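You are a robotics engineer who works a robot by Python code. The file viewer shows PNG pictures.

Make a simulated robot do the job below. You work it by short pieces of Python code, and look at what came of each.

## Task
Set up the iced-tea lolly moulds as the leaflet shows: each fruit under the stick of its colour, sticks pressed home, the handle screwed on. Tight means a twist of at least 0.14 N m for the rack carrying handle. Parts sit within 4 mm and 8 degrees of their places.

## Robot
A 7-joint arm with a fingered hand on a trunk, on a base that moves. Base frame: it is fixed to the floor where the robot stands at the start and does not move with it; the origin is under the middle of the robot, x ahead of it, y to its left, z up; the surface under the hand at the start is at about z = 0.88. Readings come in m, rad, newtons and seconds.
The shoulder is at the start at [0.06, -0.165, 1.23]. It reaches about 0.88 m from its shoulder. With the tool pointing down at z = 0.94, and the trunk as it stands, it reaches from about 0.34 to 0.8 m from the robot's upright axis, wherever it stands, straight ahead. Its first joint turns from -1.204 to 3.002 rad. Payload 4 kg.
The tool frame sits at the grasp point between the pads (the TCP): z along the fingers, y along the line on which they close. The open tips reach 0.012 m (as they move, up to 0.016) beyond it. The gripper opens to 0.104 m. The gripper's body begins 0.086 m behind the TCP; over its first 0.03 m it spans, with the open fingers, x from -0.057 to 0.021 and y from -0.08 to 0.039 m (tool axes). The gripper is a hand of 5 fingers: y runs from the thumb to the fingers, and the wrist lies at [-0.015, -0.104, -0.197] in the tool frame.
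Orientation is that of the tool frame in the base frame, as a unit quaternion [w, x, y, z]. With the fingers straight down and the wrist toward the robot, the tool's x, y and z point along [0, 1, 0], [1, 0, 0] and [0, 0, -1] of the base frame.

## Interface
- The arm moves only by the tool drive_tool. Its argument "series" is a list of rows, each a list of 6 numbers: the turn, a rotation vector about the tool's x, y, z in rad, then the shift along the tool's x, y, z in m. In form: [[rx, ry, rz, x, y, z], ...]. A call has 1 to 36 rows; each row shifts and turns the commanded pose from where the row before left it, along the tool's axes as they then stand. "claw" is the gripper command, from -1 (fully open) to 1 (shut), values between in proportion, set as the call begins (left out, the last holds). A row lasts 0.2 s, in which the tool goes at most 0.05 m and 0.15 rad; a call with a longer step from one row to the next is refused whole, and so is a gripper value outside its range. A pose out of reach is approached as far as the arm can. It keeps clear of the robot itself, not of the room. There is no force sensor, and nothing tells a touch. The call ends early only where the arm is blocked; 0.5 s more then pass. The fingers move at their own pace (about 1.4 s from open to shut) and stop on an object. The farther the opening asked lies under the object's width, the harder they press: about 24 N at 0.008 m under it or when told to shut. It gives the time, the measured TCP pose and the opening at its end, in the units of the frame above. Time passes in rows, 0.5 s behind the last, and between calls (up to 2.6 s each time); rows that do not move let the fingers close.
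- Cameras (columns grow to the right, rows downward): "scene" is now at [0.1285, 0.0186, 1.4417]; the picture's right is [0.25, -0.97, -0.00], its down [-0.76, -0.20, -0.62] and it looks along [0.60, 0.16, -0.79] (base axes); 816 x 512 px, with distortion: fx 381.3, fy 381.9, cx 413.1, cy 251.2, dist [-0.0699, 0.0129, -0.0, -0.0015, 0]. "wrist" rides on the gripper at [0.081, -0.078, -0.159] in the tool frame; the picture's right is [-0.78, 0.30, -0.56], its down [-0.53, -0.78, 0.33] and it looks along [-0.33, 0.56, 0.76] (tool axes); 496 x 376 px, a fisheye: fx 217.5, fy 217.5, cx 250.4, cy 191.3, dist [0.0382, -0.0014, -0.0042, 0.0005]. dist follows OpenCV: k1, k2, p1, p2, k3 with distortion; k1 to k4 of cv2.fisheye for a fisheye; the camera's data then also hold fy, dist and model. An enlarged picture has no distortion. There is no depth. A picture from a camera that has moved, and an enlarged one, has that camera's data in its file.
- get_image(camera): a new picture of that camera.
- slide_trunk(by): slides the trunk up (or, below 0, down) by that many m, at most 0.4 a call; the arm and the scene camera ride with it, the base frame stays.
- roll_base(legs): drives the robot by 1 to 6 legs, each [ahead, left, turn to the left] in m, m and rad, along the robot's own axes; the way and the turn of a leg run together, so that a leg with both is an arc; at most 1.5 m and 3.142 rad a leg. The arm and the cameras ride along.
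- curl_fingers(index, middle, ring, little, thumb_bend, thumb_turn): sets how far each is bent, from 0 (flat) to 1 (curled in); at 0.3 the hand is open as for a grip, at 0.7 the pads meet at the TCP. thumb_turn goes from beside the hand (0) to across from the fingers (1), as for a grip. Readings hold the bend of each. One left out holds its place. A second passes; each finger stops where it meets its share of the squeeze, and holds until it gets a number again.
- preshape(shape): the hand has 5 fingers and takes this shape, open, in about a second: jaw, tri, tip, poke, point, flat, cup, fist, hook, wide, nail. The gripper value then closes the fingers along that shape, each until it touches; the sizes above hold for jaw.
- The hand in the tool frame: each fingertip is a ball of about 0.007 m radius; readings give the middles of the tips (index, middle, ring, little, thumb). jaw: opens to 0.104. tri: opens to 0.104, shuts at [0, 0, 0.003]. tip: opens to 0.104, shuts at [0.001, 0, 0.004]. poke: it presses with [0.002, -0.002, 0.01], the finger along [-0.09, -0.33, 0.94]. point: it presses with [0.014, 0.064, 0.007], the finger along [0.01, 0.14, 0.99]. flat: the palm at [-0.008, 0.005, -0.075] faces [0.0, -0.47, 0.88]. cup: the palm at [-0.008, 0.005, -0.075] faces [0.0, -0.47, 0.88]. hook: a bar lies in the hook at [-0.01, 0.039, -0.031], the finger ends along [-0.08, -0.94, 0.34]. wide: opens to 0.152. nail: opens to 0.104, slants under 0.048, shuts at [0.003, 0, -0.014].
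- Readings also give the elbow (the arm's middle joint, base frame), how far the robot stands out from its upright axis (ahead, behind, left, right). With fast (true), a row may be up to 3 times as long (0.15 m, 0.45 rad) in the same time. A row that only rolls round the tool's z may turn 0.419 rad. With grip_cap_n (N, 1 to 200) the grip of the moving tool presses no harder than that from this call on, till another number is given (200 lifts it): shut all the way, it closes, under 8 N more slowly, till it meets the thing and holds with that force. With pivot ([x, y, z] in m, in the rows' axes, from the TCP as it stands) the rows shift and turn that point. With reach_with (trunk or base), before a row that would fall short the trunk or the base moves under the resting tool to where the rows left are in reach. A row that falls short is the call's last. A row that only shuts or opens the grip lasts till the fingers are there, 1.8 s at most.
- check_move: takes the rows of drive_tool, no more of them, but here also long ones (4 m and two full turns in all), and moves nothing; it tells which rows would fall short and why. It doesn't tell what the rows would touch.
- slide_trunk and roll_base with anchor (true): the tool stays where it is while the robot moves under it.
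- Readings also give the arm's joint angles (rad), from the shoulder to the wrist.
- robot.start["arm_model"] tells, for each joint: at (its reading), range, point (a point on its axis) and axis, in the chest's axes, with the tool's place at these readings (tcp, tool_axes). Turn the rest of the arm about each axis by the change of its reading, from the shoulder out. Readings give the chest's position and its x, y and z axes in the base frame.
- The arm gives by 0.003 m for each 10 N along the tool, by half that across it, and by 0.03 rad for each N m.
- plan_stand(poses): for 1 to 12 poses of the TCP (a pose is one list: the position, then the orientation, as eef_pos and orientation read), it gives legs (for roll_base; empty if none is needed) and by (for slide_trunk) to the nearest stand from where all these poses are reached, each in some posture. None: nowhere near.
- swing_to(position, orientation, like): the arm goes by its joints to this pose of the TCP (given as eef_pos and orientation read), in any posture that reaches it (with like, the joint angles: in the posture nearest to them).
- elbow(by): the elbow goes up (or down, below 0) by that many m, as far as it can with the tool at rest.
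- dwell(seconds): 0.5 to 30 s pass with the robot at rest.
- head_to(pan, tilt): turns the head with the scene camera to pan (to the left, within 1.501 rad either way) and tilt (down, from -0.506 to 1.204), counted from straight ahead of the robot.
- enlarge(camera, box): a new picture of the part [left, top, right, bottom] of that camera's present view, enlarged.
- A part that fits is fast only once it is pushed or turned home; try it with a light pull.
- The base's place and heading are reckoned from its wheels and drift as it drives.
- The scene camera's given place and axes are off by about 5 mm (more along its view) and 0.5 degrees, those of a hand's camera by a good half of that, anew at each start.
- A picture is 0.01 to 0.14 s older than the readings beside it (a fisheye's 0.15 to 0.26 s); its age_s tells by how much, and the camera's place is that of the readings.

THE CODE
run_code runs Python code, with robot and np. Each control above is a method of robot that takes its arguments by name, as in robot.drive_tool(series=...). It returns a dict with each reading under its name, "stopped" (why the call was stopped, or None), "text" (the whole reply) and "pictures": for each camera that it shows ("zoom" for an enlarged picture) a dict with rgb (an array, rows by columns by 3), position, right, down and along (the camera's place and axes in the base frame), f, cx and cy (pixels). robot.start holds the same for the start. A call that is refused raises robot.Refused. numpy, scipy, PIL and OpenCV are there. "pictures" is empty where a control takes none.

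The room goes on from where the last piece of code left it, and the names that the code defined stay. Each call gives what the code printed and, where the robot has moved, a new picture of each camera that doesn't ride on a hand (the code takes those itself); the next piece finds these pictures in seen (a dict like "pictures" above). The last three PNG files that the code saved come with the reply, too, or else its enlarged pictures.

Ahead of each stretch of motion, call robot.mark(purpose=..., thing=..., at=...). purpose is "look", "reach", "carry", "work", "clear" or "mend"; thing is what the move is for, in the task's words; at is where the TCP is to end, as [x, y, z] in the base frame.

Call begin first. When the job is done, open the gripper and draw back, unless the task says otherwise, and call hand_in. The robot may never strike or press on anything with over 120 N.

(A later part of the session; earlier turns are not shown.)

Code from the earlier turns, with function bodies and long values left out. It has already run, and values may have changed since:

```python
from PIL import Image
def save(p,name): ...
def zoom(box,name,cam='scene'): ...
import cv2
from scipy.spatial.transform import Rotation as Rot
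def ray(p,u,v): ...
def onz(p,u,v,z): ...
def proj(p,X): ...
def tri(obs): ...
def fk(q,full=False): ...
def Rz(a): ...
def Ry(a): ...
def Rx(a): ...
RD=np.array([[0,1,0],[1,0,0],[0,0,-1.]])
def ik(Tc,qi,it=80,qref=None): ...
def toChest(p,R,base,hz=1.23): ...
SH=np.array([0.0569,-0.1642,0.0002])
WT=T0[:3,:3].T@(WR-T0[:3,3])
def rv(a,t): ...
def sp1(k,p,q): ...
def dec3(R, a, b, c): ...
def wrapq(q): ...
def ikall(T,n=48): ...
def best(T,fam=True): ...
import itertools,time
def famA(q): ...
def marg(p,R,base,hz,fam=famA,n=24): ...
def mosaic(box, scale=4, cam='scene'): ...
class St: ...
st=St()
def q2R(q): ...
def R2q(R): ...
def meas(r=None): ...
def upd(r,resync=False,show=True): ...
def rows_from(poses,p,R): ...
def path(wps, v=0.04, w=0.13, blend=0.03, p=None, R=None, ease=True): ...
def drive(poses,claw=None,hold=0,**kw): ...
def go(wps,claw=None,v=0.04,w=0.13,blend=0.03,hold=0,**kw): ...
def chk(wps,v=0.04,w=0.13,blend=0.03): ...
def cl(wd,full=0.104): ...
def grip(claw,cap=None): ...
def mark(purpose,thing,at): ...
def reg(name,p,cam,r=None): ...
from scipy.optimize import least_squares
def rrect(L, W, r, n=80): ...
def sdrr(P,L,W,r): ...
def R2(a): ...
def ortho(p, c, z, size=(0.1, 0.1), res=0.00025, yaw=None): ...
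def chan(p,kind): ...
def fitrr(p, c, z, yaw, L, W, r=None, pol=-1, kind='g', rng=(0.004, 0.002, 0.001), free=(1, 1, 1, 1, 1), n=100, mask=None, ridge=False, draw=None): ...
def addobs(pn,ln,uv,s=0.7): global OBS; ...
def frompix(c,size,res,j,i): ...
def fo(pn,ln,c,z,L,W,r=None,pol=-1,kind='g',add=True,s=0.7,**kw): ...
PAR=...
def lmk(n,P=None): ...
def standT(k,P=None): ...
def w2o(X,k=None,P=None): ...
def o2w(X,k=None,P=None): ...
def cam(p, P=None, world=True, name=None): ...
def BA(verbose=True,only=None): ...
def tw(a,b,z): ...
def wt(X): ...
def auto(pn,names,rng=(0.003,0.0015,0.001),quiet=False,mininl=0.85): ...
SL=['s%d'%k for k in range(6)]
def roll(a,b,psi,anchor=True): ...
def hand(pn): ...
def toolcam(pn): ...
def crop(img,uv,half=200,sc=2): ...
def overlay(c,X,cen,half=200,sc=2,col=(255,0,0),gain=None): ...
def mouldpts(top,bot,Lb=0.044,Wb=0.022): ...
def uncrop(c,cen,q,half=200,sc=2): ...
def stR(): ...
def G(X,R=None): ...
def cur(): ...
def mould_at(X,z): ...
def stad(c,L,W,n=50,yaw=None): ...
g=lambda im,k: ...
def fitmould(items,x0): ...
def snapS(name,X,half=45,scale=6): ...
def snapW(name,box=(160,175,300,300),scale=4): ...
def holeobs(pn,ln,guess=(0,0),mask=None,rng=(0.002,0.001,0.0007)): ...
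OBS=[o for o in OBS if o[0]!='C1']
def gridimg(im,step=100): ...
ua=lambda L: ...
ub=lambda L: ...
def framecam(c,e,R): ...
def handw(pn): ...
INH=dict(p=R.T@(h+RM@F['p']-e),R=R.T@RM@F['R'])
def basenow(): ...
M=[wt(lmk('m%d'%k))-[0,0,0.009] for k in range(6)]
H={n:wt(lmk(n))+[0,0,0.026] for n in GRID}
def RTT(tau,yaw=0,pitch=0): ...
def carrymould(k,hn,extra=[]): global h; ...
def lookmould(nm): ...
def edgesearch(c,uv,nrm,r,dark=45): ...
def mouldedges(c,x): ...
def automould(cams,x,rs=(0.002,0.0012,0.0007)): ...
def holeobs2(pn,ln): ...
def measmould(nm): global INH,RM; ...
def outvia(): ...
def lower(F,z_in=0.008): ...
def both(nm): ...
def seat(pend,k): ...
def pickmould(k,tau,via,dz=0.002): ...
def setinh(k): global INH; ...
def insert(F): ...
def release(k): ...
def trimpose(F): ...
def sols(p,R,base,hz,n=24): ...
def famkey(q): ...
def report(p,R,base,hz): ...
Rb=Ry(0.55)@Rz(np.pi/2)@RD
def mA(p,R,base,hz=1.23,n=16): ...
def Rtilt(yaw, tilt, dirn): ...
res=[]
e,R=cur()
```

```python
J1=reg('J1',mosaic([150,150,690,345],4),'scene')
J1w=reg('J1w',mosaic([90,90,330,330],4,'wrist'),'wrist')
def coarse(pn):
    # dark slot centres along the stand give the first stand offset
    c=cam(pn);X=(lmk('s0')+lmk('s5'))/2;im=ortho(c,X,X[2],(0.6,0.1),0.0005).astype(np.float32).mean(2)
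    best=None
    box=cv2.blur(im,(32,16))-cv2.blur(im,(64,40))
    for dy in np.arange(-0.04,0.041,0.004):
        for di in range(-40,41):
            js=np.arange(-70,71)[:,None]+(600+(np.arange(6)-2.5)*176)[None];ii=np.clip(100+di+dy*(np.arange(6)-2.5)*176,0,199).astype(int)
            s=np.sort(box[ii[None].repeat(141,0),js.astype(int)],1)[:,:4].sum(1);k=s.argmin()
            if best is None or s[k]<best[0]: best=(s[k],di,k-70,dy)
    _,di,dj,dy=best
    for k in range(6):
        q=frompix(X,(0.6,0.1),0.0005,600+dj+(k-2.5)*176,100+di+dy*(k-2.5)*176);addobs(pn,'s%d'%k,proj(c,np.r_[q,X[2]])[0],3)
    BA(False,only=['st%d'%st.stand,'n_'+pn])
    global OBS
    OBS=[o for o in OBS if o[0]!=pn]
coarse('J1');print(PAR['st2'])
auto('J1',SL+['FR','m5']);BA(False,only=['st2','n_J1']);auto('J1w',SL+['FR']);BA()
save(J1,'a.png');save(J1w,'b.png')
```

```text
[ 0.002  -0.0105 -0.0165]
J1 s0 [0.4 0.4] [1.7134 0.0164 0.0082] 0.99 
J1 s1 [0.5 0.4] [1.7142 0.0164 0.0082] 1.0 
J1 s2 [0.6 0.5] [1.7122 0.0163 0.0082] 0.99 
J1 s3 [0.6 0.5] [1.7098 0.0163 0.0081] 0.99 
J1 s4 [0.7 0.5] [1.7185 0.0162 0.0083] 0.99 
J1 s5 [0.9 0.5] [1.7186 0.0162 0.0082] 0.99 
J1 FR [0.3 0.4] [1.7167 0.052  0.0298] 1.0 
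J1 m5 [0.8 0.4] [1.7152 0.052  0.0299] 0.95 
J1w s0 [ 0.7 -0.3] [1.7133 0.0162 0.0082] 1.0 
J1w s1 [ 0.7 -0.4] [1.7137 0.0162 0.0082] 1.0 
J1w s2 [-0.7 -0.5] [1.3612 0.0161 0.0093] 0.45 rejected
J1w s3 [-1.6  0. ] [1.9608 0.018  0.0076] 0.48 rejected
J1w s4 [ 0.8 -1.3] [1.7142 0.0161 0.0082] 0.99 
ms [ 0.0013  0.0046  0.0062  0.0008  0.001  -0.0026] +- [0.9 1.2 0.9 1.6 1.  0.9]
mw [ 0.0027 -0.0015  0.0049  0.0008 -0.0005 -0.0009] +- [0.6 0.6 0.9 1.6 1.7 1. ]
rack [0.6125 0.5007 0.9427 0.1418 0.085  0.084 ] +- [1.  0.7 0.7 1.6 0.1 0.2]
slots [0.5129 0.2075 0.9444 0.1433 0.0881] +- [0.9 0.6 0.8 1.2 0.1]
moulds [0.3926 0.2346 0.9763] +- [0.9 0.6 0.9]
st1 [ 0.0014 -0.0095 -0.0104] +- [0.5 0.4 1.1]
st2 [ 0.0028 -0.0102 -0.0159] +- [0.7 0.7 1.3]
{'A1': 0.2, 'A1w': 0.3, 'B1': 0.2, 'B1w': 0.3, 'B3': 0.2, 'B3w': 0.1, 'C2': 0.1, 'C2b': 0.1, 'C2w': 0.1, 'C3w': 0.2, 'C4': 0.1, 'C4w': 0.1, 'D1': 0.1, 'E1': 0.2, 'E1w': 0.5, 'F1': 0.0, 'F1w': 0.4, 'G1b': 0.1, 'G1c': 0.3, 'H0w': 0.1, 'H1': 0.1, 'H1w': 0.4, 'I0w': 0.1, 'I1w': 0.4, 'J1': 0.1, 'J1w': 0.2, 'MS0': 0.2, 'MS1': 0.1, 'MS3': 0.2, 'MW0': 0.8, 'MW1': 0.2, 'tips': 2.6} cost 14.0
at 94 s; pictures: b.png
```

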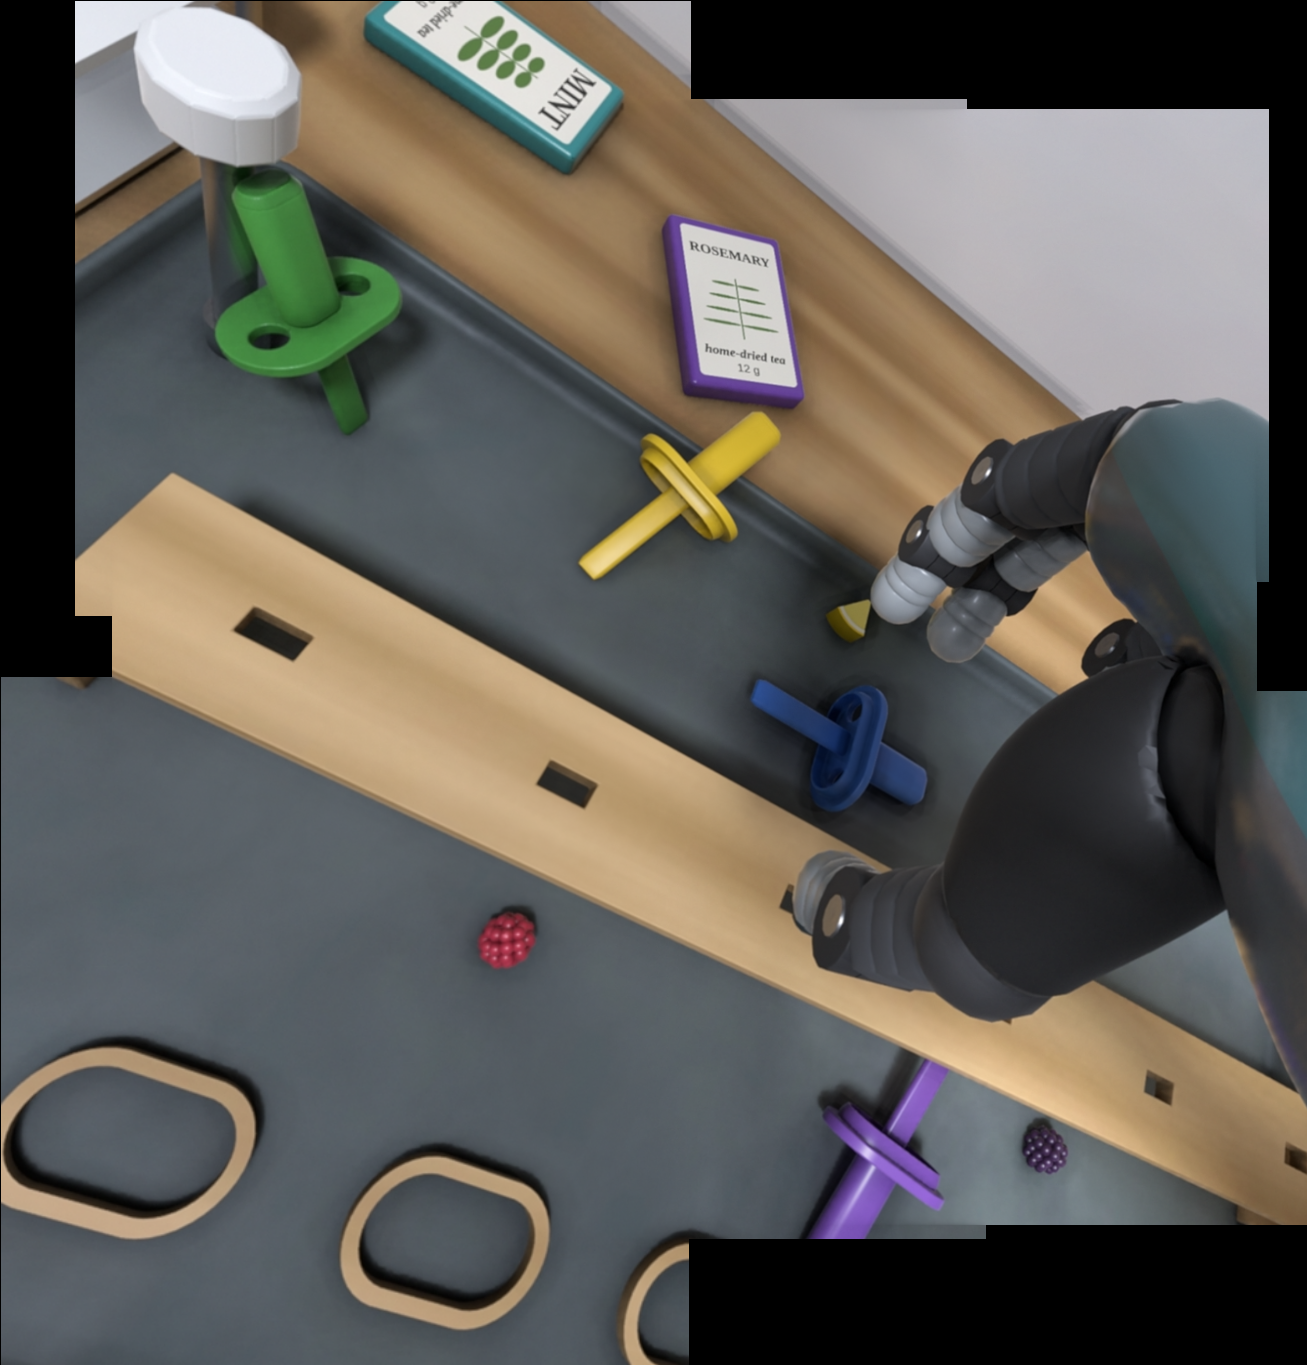

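```python
print(basenow(),[(t,mA(M[5],Rx(t)@RD,basenow())[0],mA(M[5]+[0,0,0.08],Rx(t)@RD,basenow())[0],mA(H['FR'],Rx(t)@RD,basenow())[0]) for t in (-0.15,0,0.15)])
pickmould(5,0.0,[G(tw(0.45,-0.15,1.05),RTT(0))],dz=0.001)
K0w=reg('K0w',mosaic([110,60,330,260],4,'wrist'),'wrist');save(K0w,'b.png');print(auto('K0w',SL,quiet=True))
hn_='FR';h=lmk(hn_);m=lmk('m5');mark('carry','mould 6',mould_at(h,0.888)[0])
wps=[mould_at(m,0.925),mould_at(tw(0.46,-0.2,0),0.975),mould_at(tw(0.52,0.0,0),0.98),mould_at(tw(0.52,0.26,0),0.985),mould_at(h,0.985),mould_at(h,0.950)]
r=chk(wps);assert 'every row' in r['text'];go(wps,blend=0.02)
a,b=lookmould('K1');F,INH2,derr=measmould('K1');print(INH['p'],INH2['p'])
```

```text
(np.float64(0.02081486986208937), np.float64(0.09261462447765402), np.float64(0.30794679137818304)) [(-0.15, 0.15, 0.12, 0.53), (0, 0.22, 0.2, 0.62), (0.15, 0.3, 0.16, 0.67)]
every row is in reach
fingertips at the last pose, as now bent (base frame): [[0.485, -0.197, 0.966], [0.487, -0.215, 0.966], [0.45, -0.235, 1.026], [0.45, -0.246, 1.032], [0.42, -0.214, 0.967]]
t 97.2 pos [ 0.4553 -0.2114  0.97  ] err mm [ 2.5 -1.2  0.7] rot [-0.001 -0.001 -0.003] w 0.0543 q [1.374, 2.244, -1.731, 2.307, -2.061, 0.675, -2.541]  
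t 98.9 pos [ 0.4551 -0.2116  0.9701] err mm [ 2.3 -1.4  0.8] rot [ 0.    -0.003 -0.003] w 0.0241 q [1.374, 2.246, -1.731, 2.307, -2.061, 0.675, -2.543]  
bend [0.62, 0.62, 0.96, 0.97, 0.59, 1.0] tips [[0.0091, 0.0171, 0.0043], [-0.0088, 0.0171, 0.0038], [-0.0247, -0.0071, -0.0559], [-0.0364, -0.0081, -0.0628], [0.0002, -0.0212, 0.003]]
['s3', 's4']
every row is in reach
fingertips at the last pose, as now bent (base frame): [[0.609, 0.41, 1.029], [0.611, 0.393, 1.029], [0.589, 0.373, 1.09], [0.59, 0.362, 1.096], [0.571, 0.396, 1.03]]
t 104.3 pos [0.594  0.3989 1.0343] err mm [1.7 0.8 1. ] rot [-0.001 -0.001 -0.004] w 0.0235 q [1.539, 0.25, -1.522, 1.384, -2.253, 1.518, -1.695]  
K1w FR [0.8 0.4] 0.99
bottom mm [ 0.7  3.9 -8.7] rot [-0.004   0.0057  0.0153]
hand minus command mm [2.6 0.8 1.6]
[ 0.0016 -0.0046  0.0833] [ 0.0016 -0.0035  0.0835]
at 104 s; pictures: scene, b.png, c.png
```

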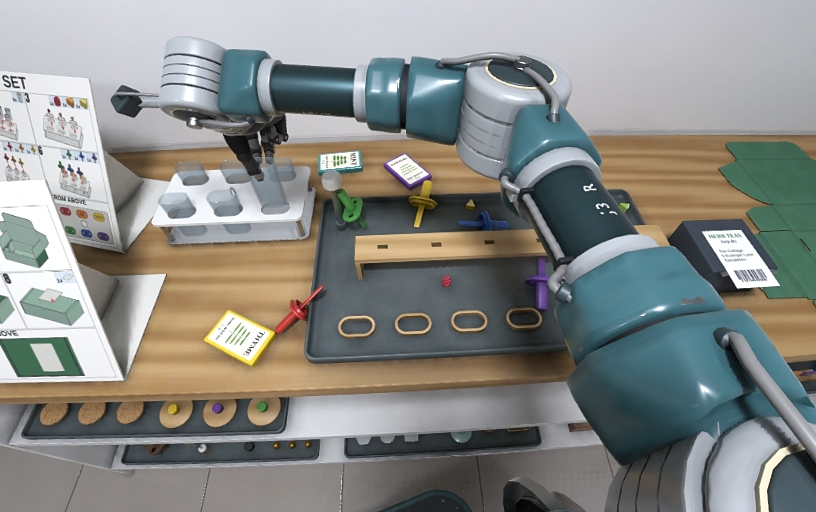

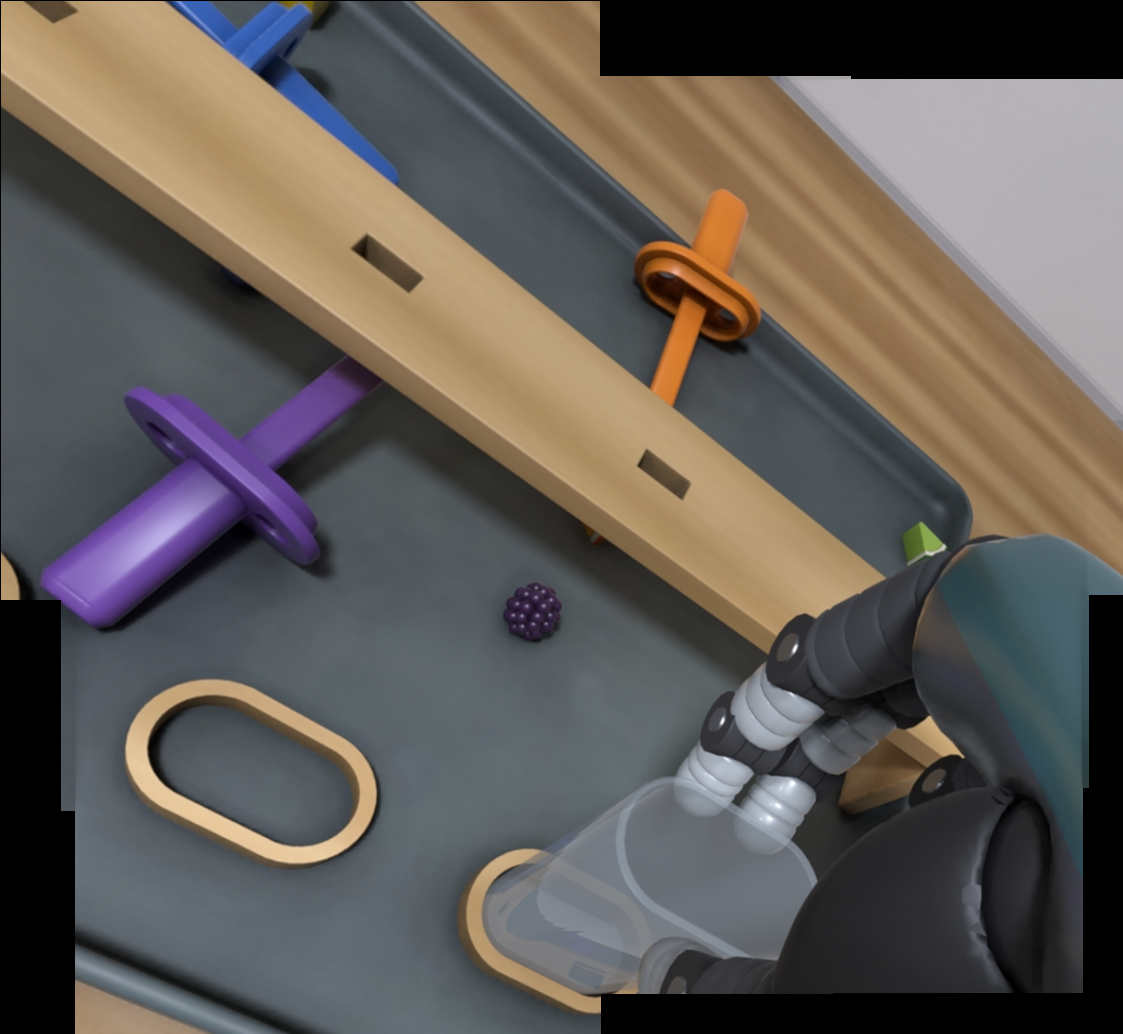

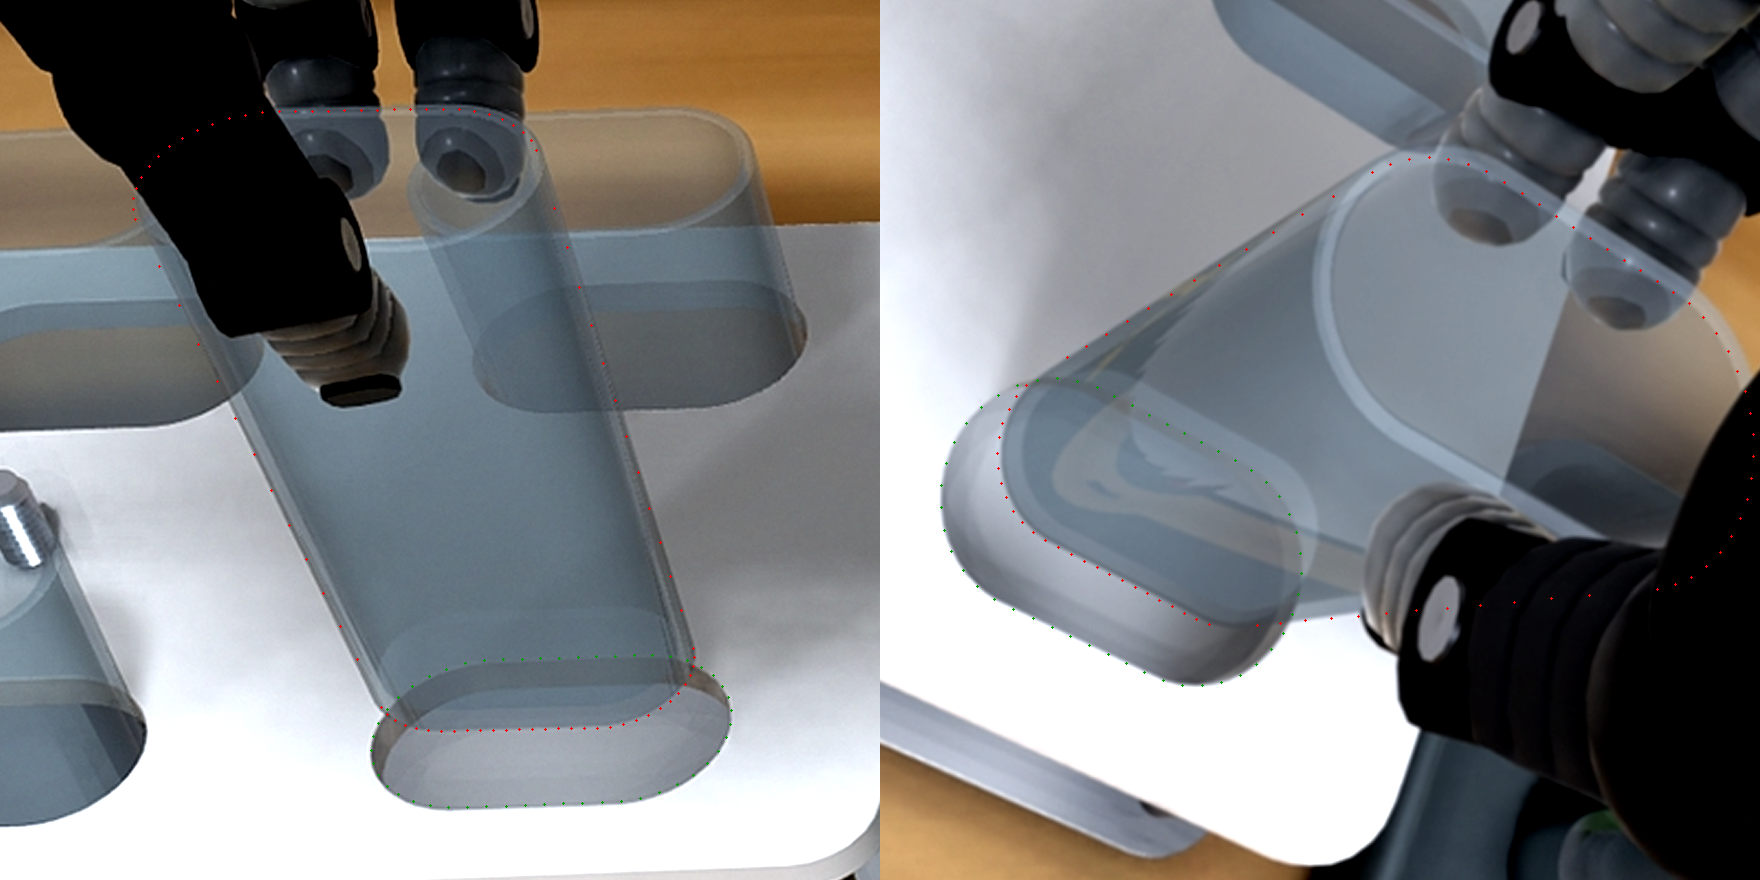

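```python
p0,R0,hgt=trimpose(F)
a=[(p0-[0,0,z],R0) for z in (0.002,0.005,0.009,hgt+0.005)]
drive(a+path([(p0-[0,0,hgt+h[2]-0.8885],R0)],v=0.012,p=a[-1][0],R=R0));both('K2')
```

```text
t 106.7 pos [0.5881 0.3983 0.9699] err mm [-0.7  0.9 -0.5] rot [ 0.001  0.004 -0.001] w 0.0235 q [1.452, 0.25, -1.583, 1.377, -2.316, 1.436, -1.656]
at 107 s; pictures: scene, a.png
```

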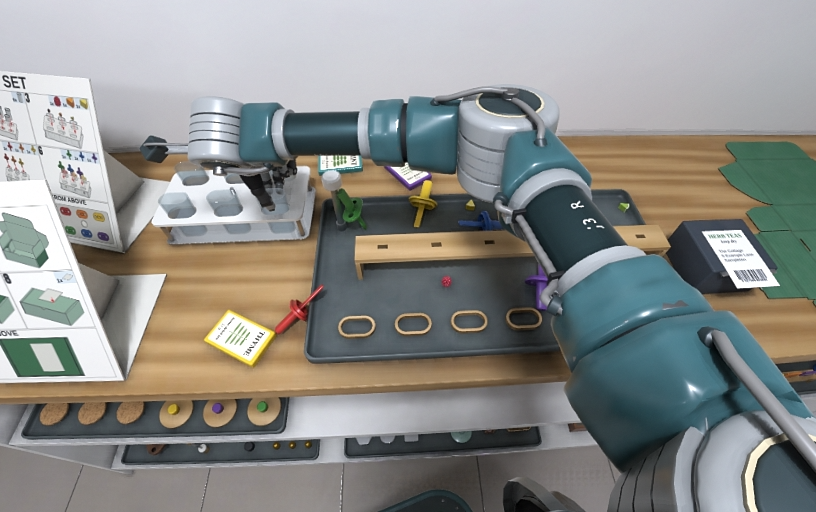

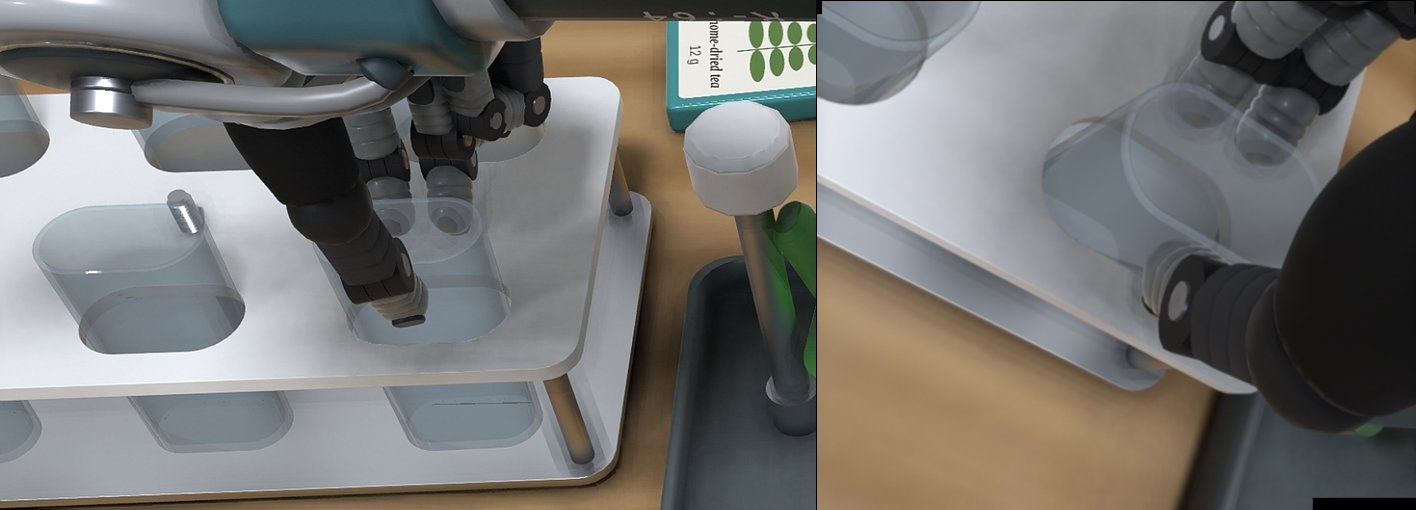

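```python
release(5)
HUE=dict(red=(356,12,0.5),orange=(25,9,0.72),yellow=(49,8,0.55),green=(112,22,0.35),blue=(218,14,0.5),purple=(275,16,0.35))
def seg(p,col):
    hsv=cv2.cvtColor(cv2.GaussianBlur(np.asarray(p['rgb']),(3,3),0).astype(np.float32)/255,cv2.COLOR_RGB2HSV);h0,dh,s0=HUE[col]
    return ((np.abs((hsv[...,0]-h0+180)%360-180)<dh)&(hsv[...,1]>s0)&(hsv[...,2]>0.1)).astype('uint8')
DIM=dict(Lc=0.058,Wc=0.036,tc=0.004,Lp=0.048,Wp=0.026,hp=0.006,wb=0.011,tb=0.004,Lb=0.05,wg=0.019,tg=0.011,Lg=0.048)
def stickparts(D=None):
    D=D or DIM;out=[]
    for L,W,z0,z1 in [(D['Lc'],D['Wc'],-D['tc'],0),(D['Lp'],D['Wp'],0,D['hp']),(D['wb'],D['tb'],0,D['Lb']),(D['wg'],D['tg'],-D['Lg'],0)]:
        an=np.linspace(-np.pi/2,np.pi/2,11);a=np.c_[(L-W)/2+W/2*np.cos(an),W/2*np.sin(an)];P=np.vstack([a,-a])
        out.append(np.vstack([np.c_[P,np.full(22,z0)],np.c_[P,np.full(22,z1)]]))
    return out
def sil(c,p,R,parts):
    return [cv2.convexHull(proj(c,P@R.T+p).astype(np.float32),returnPoints=False)[:,0] for P in parts],[proj(c,P@R.T+p) for P in parts]
def sdpoly(Q,V):
    E=np.roll(V,-1,0)-V;l=np.maximum((E**2).sum(1),1e-12);d=Q[:,None]-V[None]
    t=np.clip((d*E).sum(2)/l,0,1);dist=np.linalg.norm(d-t[...,None]*E,axis=2).min(1)
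    cr=E[None,:,0]*d[...,1]-E[None,:,1]*d[...,0];ins=(cr>=0).all(1)|(cr<=0).all(1)
    return np.where(ins,-dist,dist)
def sdunion(c,Q,p,R,parts):
    H_,U=sil(c,p,R,parts);return np.min([sdpoly(Q,u[i]) for i,u in zip(H_,U)],0)
def contour(c,col,p,R,n=150,margin=0.012):
    m=seg(c,col);px=c['f']/np.linalg.norm(c['position']-p);cs,_=cv2.findContours(m,cv2.RETR_EXTERNAL,cv2.CHAIN_APPROX_NONE)
    cs=[k[:,0] for k in cs if cv2.contourArea(k)>(0.003*px)**2]
    if not cs: return np.zeros((0,2))
    Q=np.vstack(cs).astype(float);Q=Q[np.abs(sdunion(c,Q,p,R,stickparts()))<margin*px]
    im=cv2.erode(np.asarray(c['rgb']).max(2),np.ones((7,7),'uint8'));Q=Q[im[Q[:,1].astype(int),Q[:,0].astype(int)]>8]
    return Q[::max(1,len(Q)//n)]
def Rfrom(z,x):
    z=np.array(z,float);z/=np.linalg.norm(z);x=np.array(x,float);x-=z*(x@z);x/=np.linalg.norm(x);return np.stack([x,np.cross(z,x),z],1)
def fitstick(cams,col,p,R,dims=(),scales=(2.0,0.8,0.4),show='c.png',D=None):
    D=dict(D or DIM)
    for i,sc in enumerate(scales):
        Qs=[contour(c,col,p,R,margin=0.012 if sc>1 else 0.004) for c in cams]
        def f(x):
            Dd=dict(D);Dd.update(zip(dims,x[6:]));parts=stickparts(Dd);Rn=R@Rot.from_rotvec(x[3:6]).as_matrix()
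            return np.concatenate([(sdunion(c,Q,p+x[:3],Rn,parts)+0.5)/c['f']*np.linalg.norm(c['position']-p)*1000 for c,Q in zip(cams,Qs) if len(Q)])
        o=least_squares(f,np.r_[np.zeros(6),[D[k] for k in dims]],x_scale=np.r_[[1e-3]*3,[.03]*3,[1e-3]*len(dims)],loss='cauchy',f_scale=sc,max_nfev=30,diff_step=None)
        p=p+o.x[:3];R=R@Rot.from_rotvec(o.x[3:6]).as_matrix();D.update(zip(dims,o.x[6:]))
    if show:
        ims=[]
        for c in cams:
            px=c['f']/np.linalg.norm(c['position']-p);half=int(0.065*px);im,fm=crop(c['rgb'],proj(c,p)[0],half,300/half);im=cv2.resize(im,(600,600))
            for i,u in zip(*sil(c,p,R,stickparts(D))): cv2.polylines(im,[np.round(fm(u[i])*8).astype(np.int32)],True,(255,255,255),1,cv2.LINE_AA,3)
            ims.append(im)
        while len(ims)>3 and len(ims)%3: ims.append(ims[0]*0)
        Image.fromarray(np.vstack([np.hstack(ims[i:i+3]) for i in range(0,len(ims),3)])).save(show)
    print(col,'median res mm',np.median(np.abs(o.fun)).round(2),{k:round(D[k]*1000,1) for k in dims})
    return p,R,D
tip=tri([(cam('MS3'),1005,470),(cam('A1'),1050,612),(cam('J1w'),588,570)])[0];end=tri([(cam('MS3'),1100,258),(cam('A1'),1150,438),(cam('J1w'),770,420)])[0];print(wt(tip),wt(end),np.linalg.norm(tip-end))
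p,R,D=fitstick([cam(n) for n in ('MS3','A1','J1w','MW0','J1','H0w')],'yellow',(tip+end)/2,Rfrom(tip-end,np.cross(tip-end,[0,0,1])),dims=list(DIM))
STK={'yellow':(p,R)}
```

```text
t 108.4 pos [0.5883 0.3981 0.9695] err mm [-0.5  0.7 -0.9] rot [-0.001  0.003 -0.001] w 0.0518 q [1.452, 0.25, -1.583, 1.375, -2.316, 1.436, -1.656]  
bend [0.5, 0.5, 0.96, 0.97, 0.5, 1.0] tips [[0.0092, 0.0326, 0.0031], [-0.0085, 0.0322, 0.0042], [-0.025, -0.0074, -0.0576], [-0.0364, -0.0084, -0.0634], [0.0003, -0.0343, 0.0023]]
[0.6258 0.072  0.8882] [0.7188 0.0446 0.9175] 0.10125665320208266
yellow median res mm 0.22 {'Lc': np.float64(55.4), 'Wc': np.float64(35.6), 'tc': np.float64(3.5), 'Lp': np.float64(45.6), 'Wp': np.float64(24.9), 'hp': np.float64(5.5), 'wb': np.float64(11.4), 'tb': np.float64(5.4), 'Lb': np.float64(51.2), 'wg': np.float64(17.6), 'tg': np.float64(3.4), 'Lg': np.float64(49.5)}
at 108 s; pictures: scene, c.png
```

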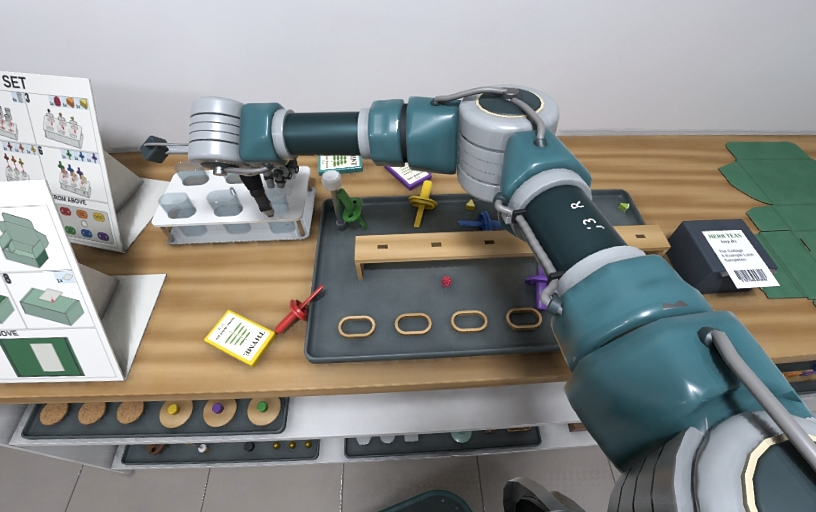

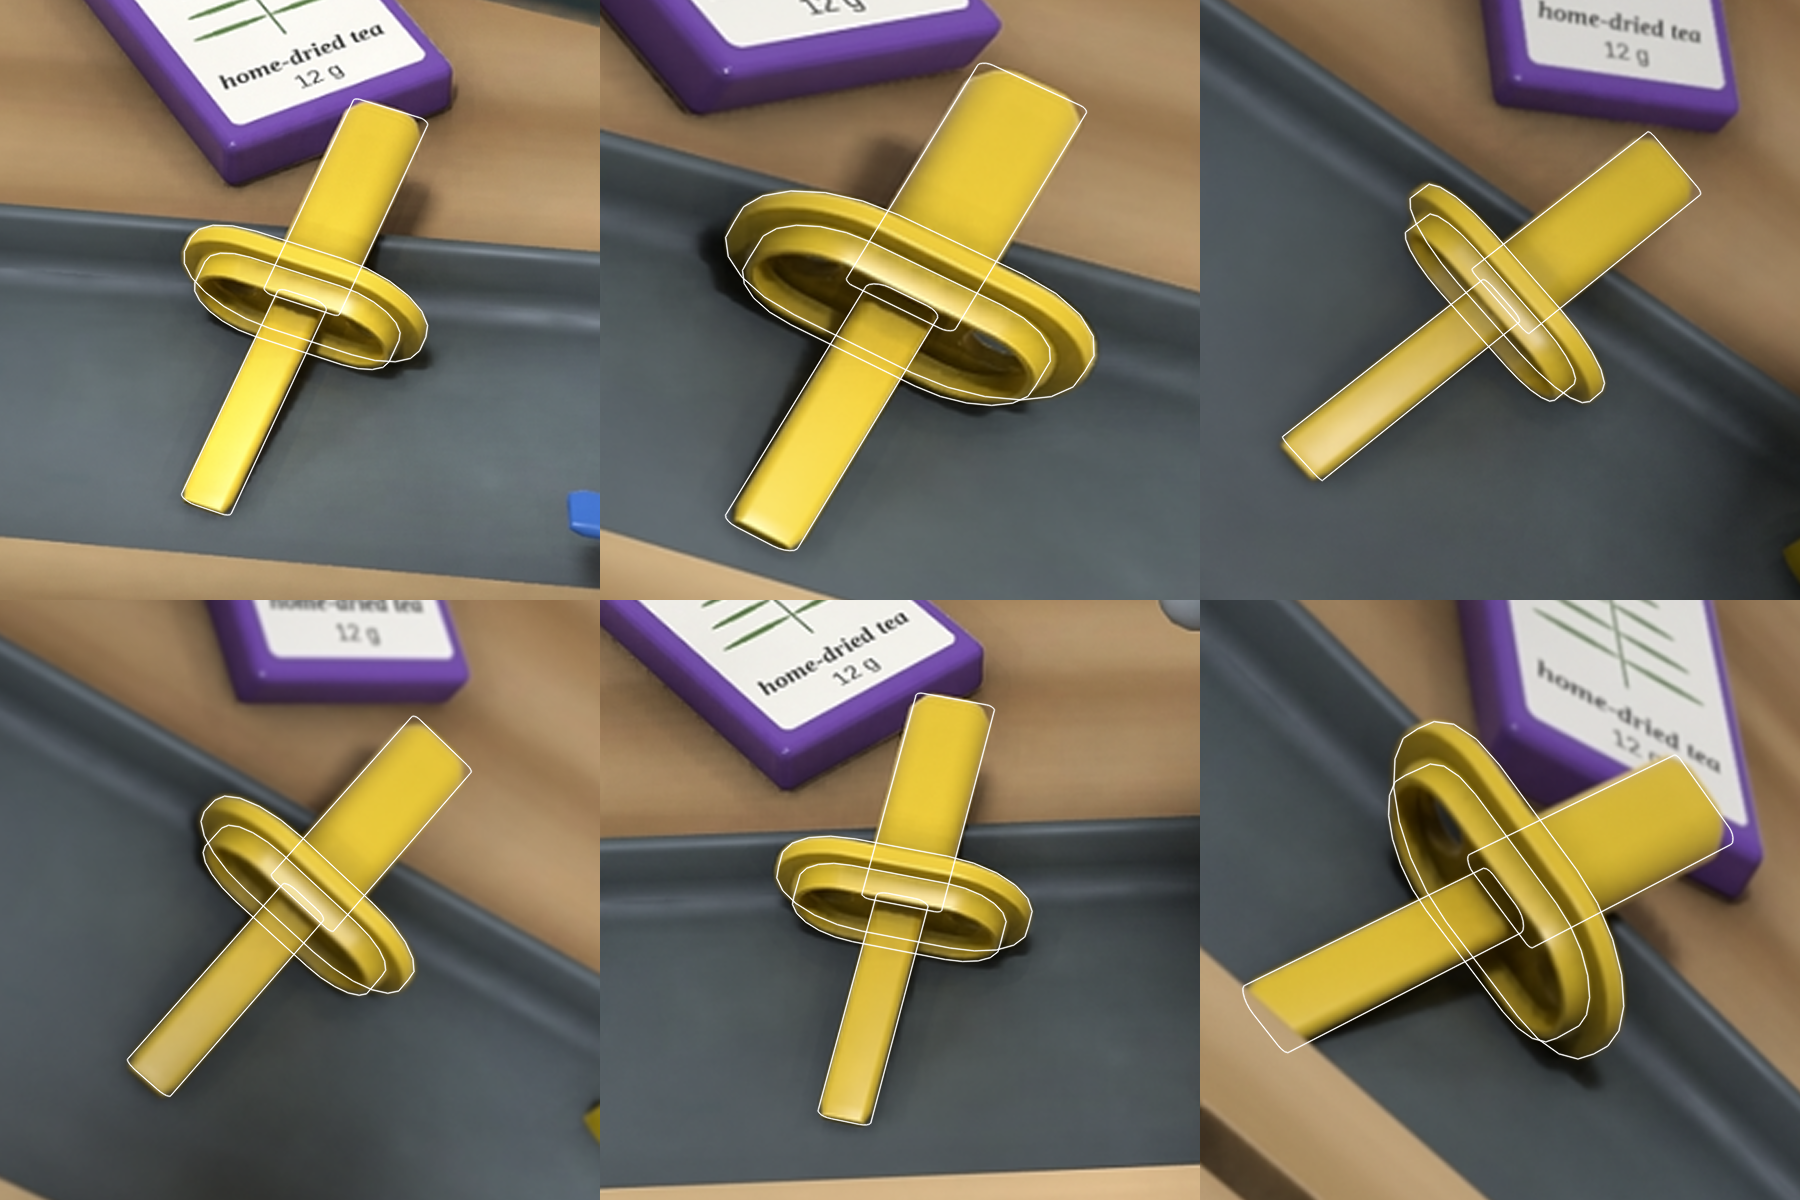

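```python
DIM.update(Lc=0.0555,Wc=0.0352,tc=0.0035,Lp=0.046,Wp=0.025,hp=0.006,wb=0.011,tb=0.004,Lb=0.0515,wg=0.0175,tg=0.011,Lg=0.0485)
def init(obs_tip,obs_end,xdir=None):
    tip=tri([(cam(n),u,v) for n,u,v in obs_tip])[0];end=tri([(cam(n),u,v) for n,u,v in obs_end])[0];print(wt(tip),wt(end),np.linalg.norm(tip-end))
    return (tip*0.485+end*0.515),Rfrom(tip-end,np.cross(tip-end,[0,0,1]) if xdir is None else xdir)
p,R=init([('MS3',762,453),('J1w',356,428)],[('MS3',640,247),('J1w',268,184)],tw(1,0,0))
p,R,D=fitstick([cam(n) for n in ('MS3','J1w','MW1','MW0','J1','D1')],'green',p,R,dims=list(DIM),show='a.png');STK['green']=(p,R)
p,R=init([('MS3',475,680),('A1',664,716),('MW1',470,616)],[('MS3',230,866),('A1',420,817),('MW1',102,683)],[0.3,0.3,1])
p,R,D=fitstick([cam(n) for n in ('MS3','A1','MW1','A1w','J1')],'red',p,R,dims=list(DIM),show='b.png');STK['red']=(p,R)
```

```text
[0.6285 0.1685 0.8826] [0.6302 0.2013 0.9831] 0.10572690867550061
green median res mm 0.21 {'Lc': np.float64(55.6), 'Wc': np.float64(33.4), 'tc': np.float64(3.5), 'Lp': np.float64(43.3), 'Wp': np.float64(21.9), 'hp': np.float64(5.7), 'wb': np.float64(10.8), 'tb': np.float64(2.7), 'Lb': np.float64(51.7), 'wg': np.float64(18.5), 'tg': np.float64(11.1), 'Lg': np.float64(50.4)}
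[0.4795 0.229  0.9243] [0.4209 0.3027 0.8887] 0.10060409321520229
red median res mm 0.32 {'Lc': np.float64(39.3), 'Wc': np.float64(52.8), 'tc': np.float64(1.8), 'Lp': np.float64(24.8), 'Wp': np.float64(38.8), 'hp': np.float64(7.6), 'wb': np.float64(4.7), 'tb': np.float64(7.8), 'Lb': np.float64(53.9), 'wg': np.float64(10.7), 'tg': np.float64(15.5), 'Lg': np.float64(46.0)}
at 108 s; pictures: a.png, b.png
```

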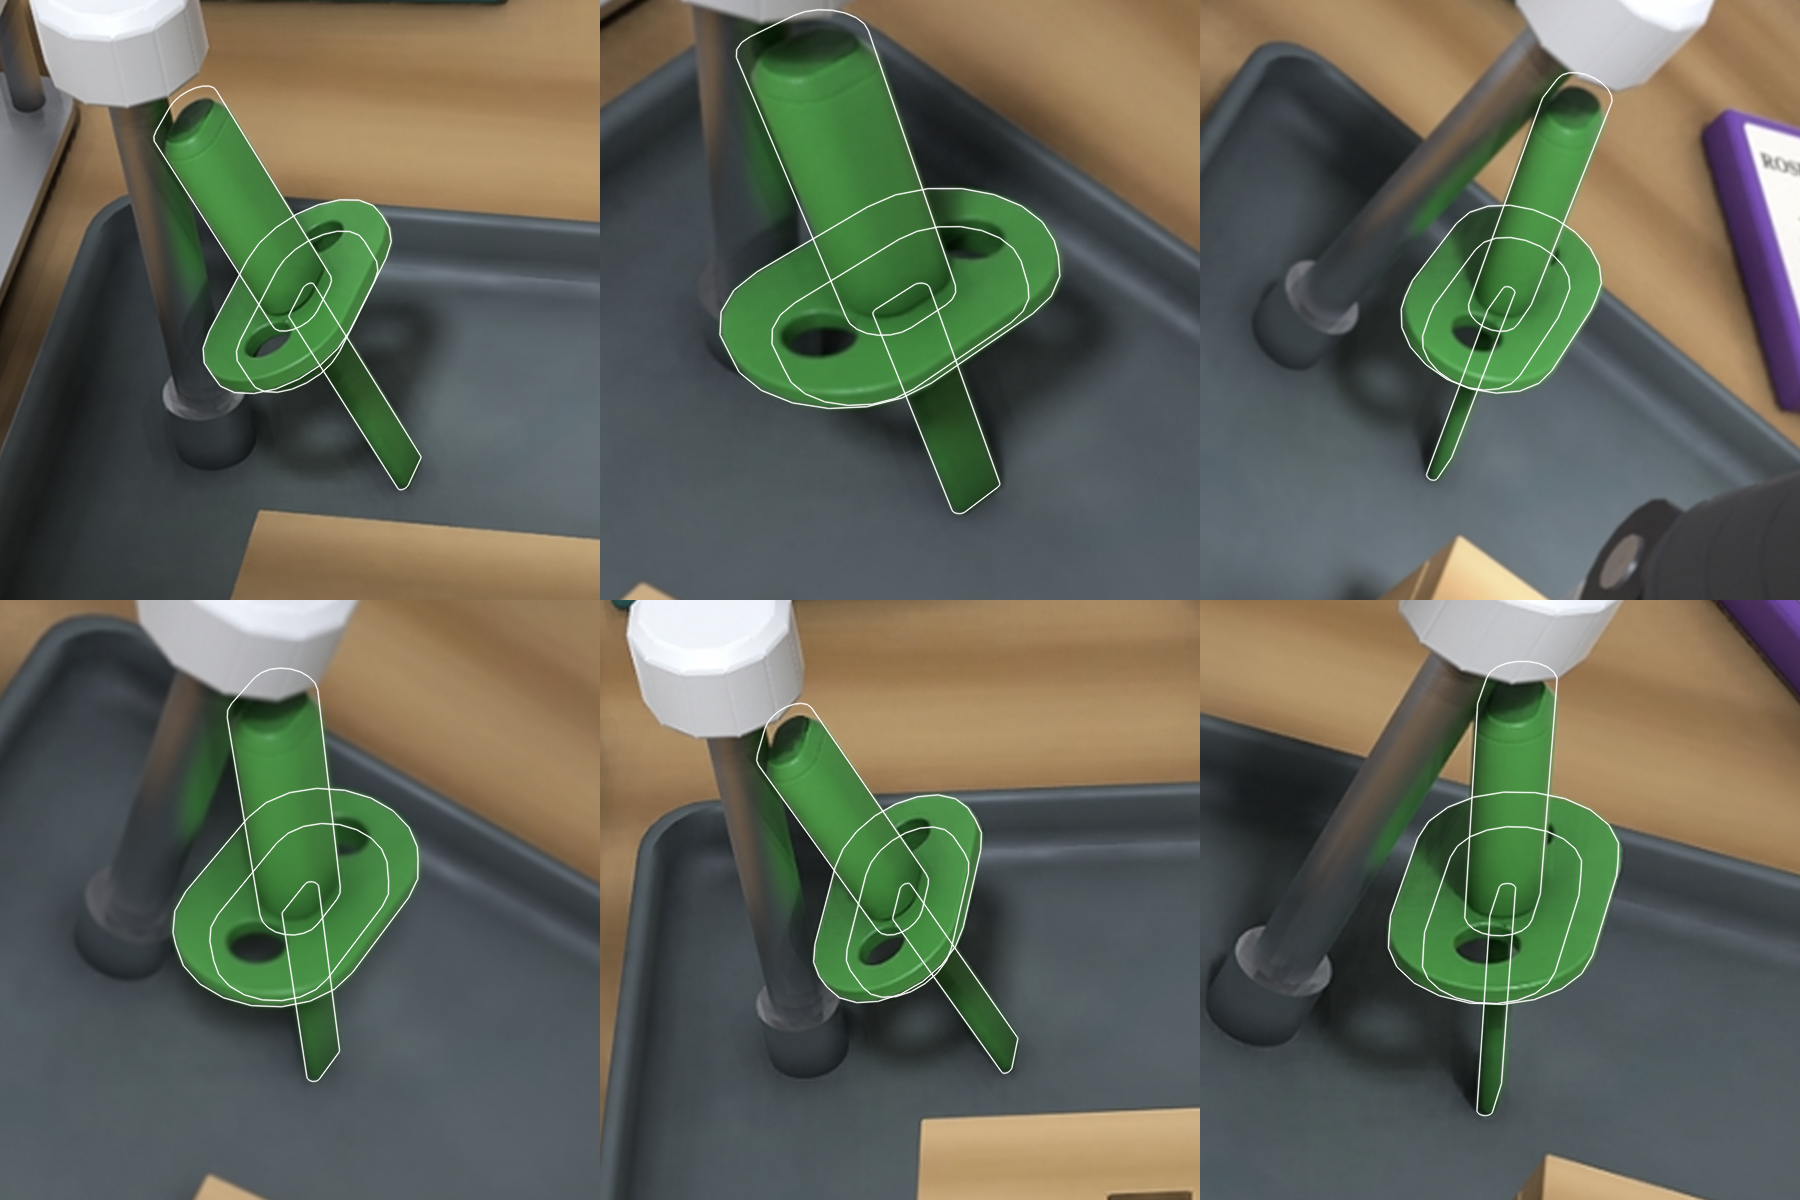

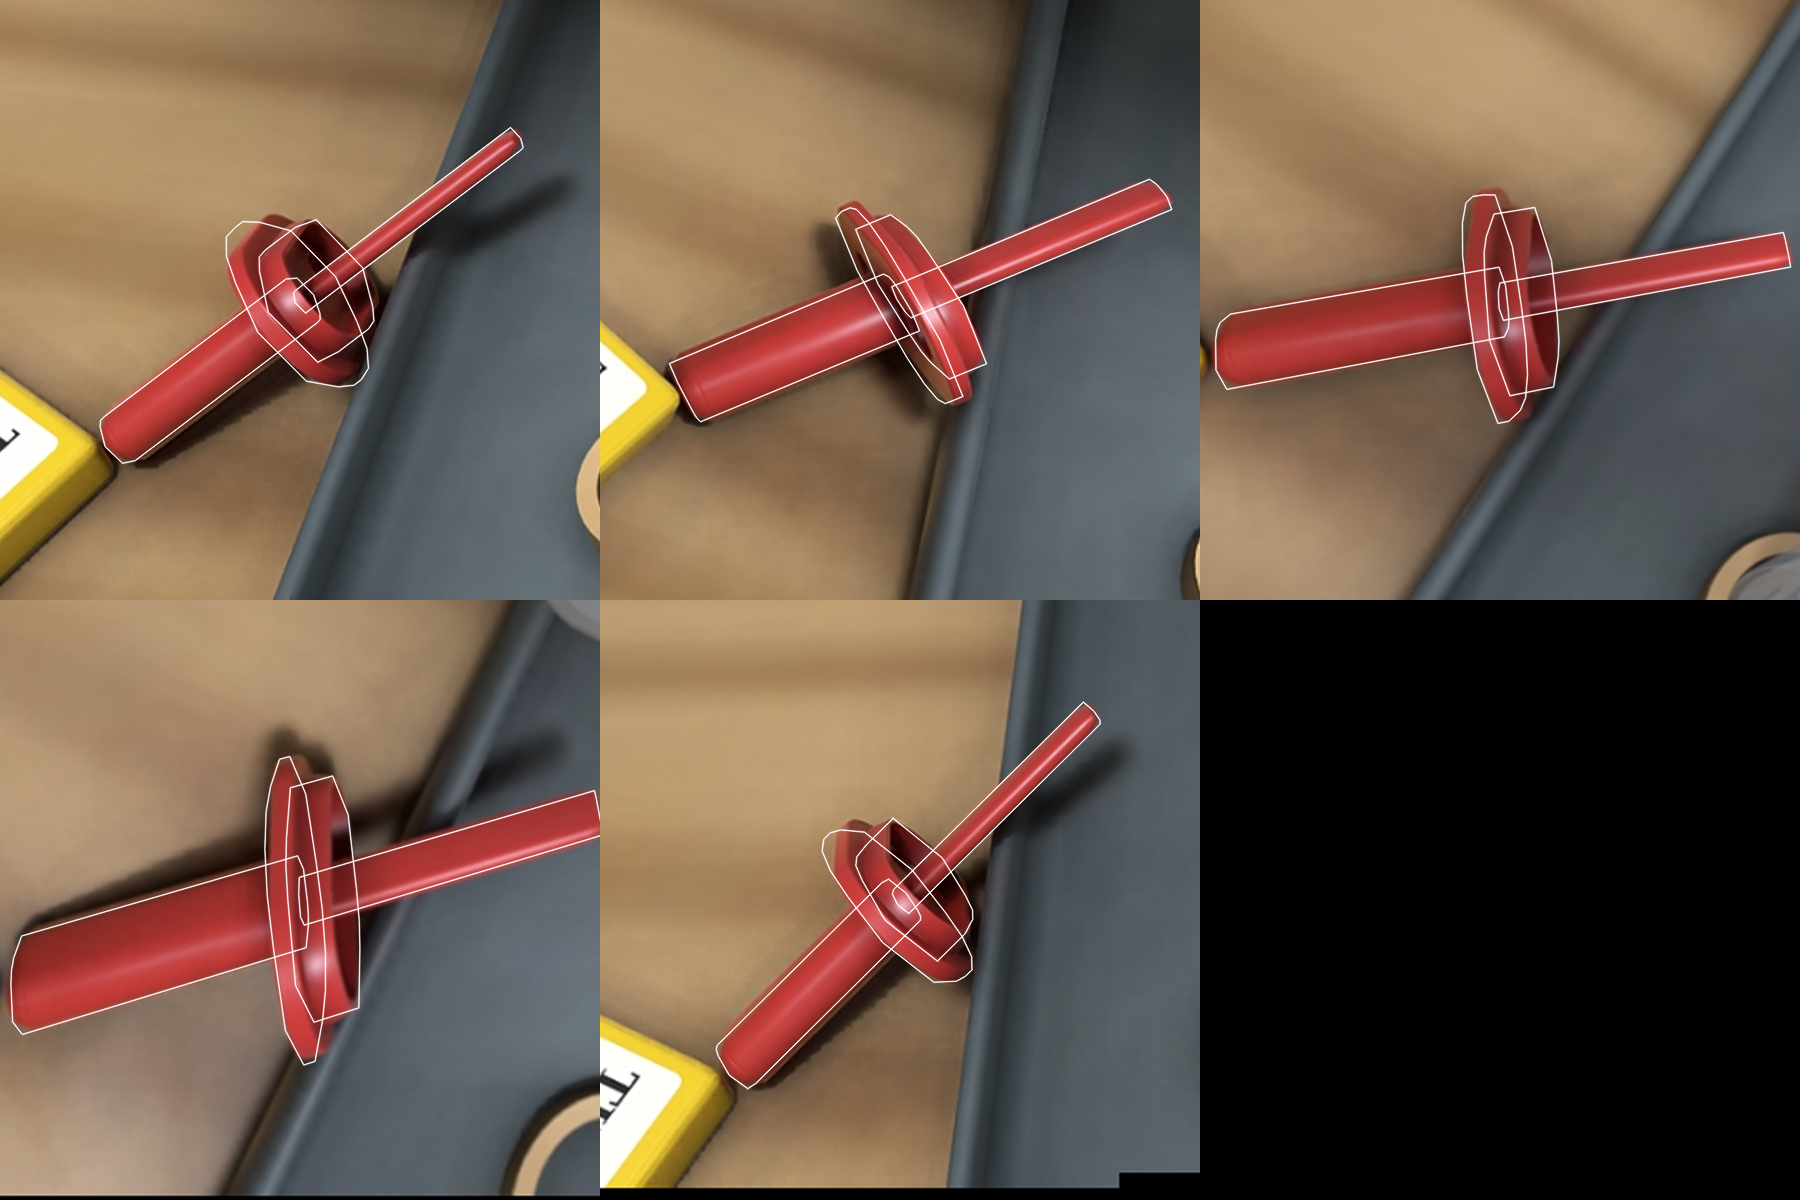

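```python
DIM.update(Lc=0.0556,Wc=0.0338,tc=0.0035,Lp=0.046,Wp=0.024,hp=0.006,wb=0.011,tb=0.003,Lb=0.0517,wg=0.018,tg=0.011,Lg=0.048)
def cost(cams,col,p,R):
    return np.mean(np.concatenate([np.minimum(np.abs(sdunion(c,contour(c,col,p,R),p,R,stickparts())+0.5)/c['f']*np.linalg.norm(c['position']-p)*1000,1.5) for c in cams]))
def multi(names,col,p,R,rolls,show):
    cams=[cam(n) for n in names];out=[]
    for a in rolls:
        p2,R2_,_=fitstick(cams,col,p,R@Rz(a),show=None);out.append((cost(cams,col,p2,R2_),p2,R2_))
    c_,p,R=min(out,key=lambda x:x[0]);p,R,_=fitstick(cams,col,p,R,scales=(0.4,),show=show);STK[col]=(p,R)
    print(col,round(c_,2),'origin',wt(p),'axis',wt(R[:,2]),'long',wt(R[:,0]))
multi(('MS3','MW1','A1w'),'red',*STK['red'],(1.2,1.9),'a.png')
multi(('MS3','J1w','MW1'),'green',*STK['green'],(0,),None)
multi(('MS3','J1w','H0w','A1'),'yellow',*STK['yellow'],(0,),None)
p,R=init([('MS0',961*1.5,290*1.5),('J1w',758,690)],[('MS0',1097*1.5,313*1.5),('J1w',920,790)])
multi(('MS0','J1w','MW0'),'blue',p,R,(0,),'b.png')
e=tri([(cam('K0w'),75,598),(cam('I0w'),285,836)])[0];c_=tri([(cam('K0w'),222,478),(cam('I0w'),415,716)])[0]
multi(('J1','K0w','I0w'),'purple',c_,Rfrom(c_-e,np.cross(c_-e,[0,0,1])),(0,),'c.png')
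e=tri([(cam('K0w'),730,200),(cam('MS0'),1228*1.5,203*1.5)])[0];c_=tri([(cam('K0w'),698,290),(cam('MS0'),1240*1.5,258*1.5)])[0]
multi(('J1','K0w','MS0','I0w'),'orange',c_,Rfrom(c_-e,np.cross(c_-e,[0,0,1])),(0,),None)
```

```text
red median res mm 0.44 {}
red median res mm 0.44 {}
red median res mm 0.44 {}
red 0.53 origin [0.4491 0.2678 0.9052] axis [ 0.5857 -0.7356  0.3403] long [-0.6915 -0.2346  0.6832]
green median res mm 0.24 {}
green median res mm 0.24 {}
green 0.62 origin [0.6289 0.1863 0.9361] axis [-0.0409 -0.3474 -0.9368] long [ 0.9919 -0.1267  0.0037]
yellow median res mm 0.32 {}
yellow median res mm 0.32 {}
yellow 0.45 origin [0.6736 0.0577 0.9025] axis [-0.914   0.287  -0.2868] long [0.2967 0.9549 0.01  ]
[ 0.6074 -0.0044  0.9154] [ 0.6165 -0.1008  0.8932] 0.09926428664968798
blue median res mm 0.26 {}
blue median res mm 0.26 {}
blue 0.42 origin [ 0.612  -0.0531  0.9034] axis [-0.1095  0.9601  0.2572] long [ 0.9934  0.1147 -0.0051]
purple median res mm 0.36 {}
purple median res mm 0.34 {}
purple 0.65 origin [ 0.4837 -0.129   0.9029] axis [ 0.9487 -0.1703  0.2663] long [-0.1769 -0.9842  0.0009]
orange median res mm 0.67 {}
orange median res mm 0.7 {}
orange 0.79 origin [ 0.6728 -0.2037  0.9019] axis [-0.9226 -0.2226 -0.3149] long [-0.2837  0.9449  0.1632]
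at 108 s; pictures: a.png, b.png, c.png
```

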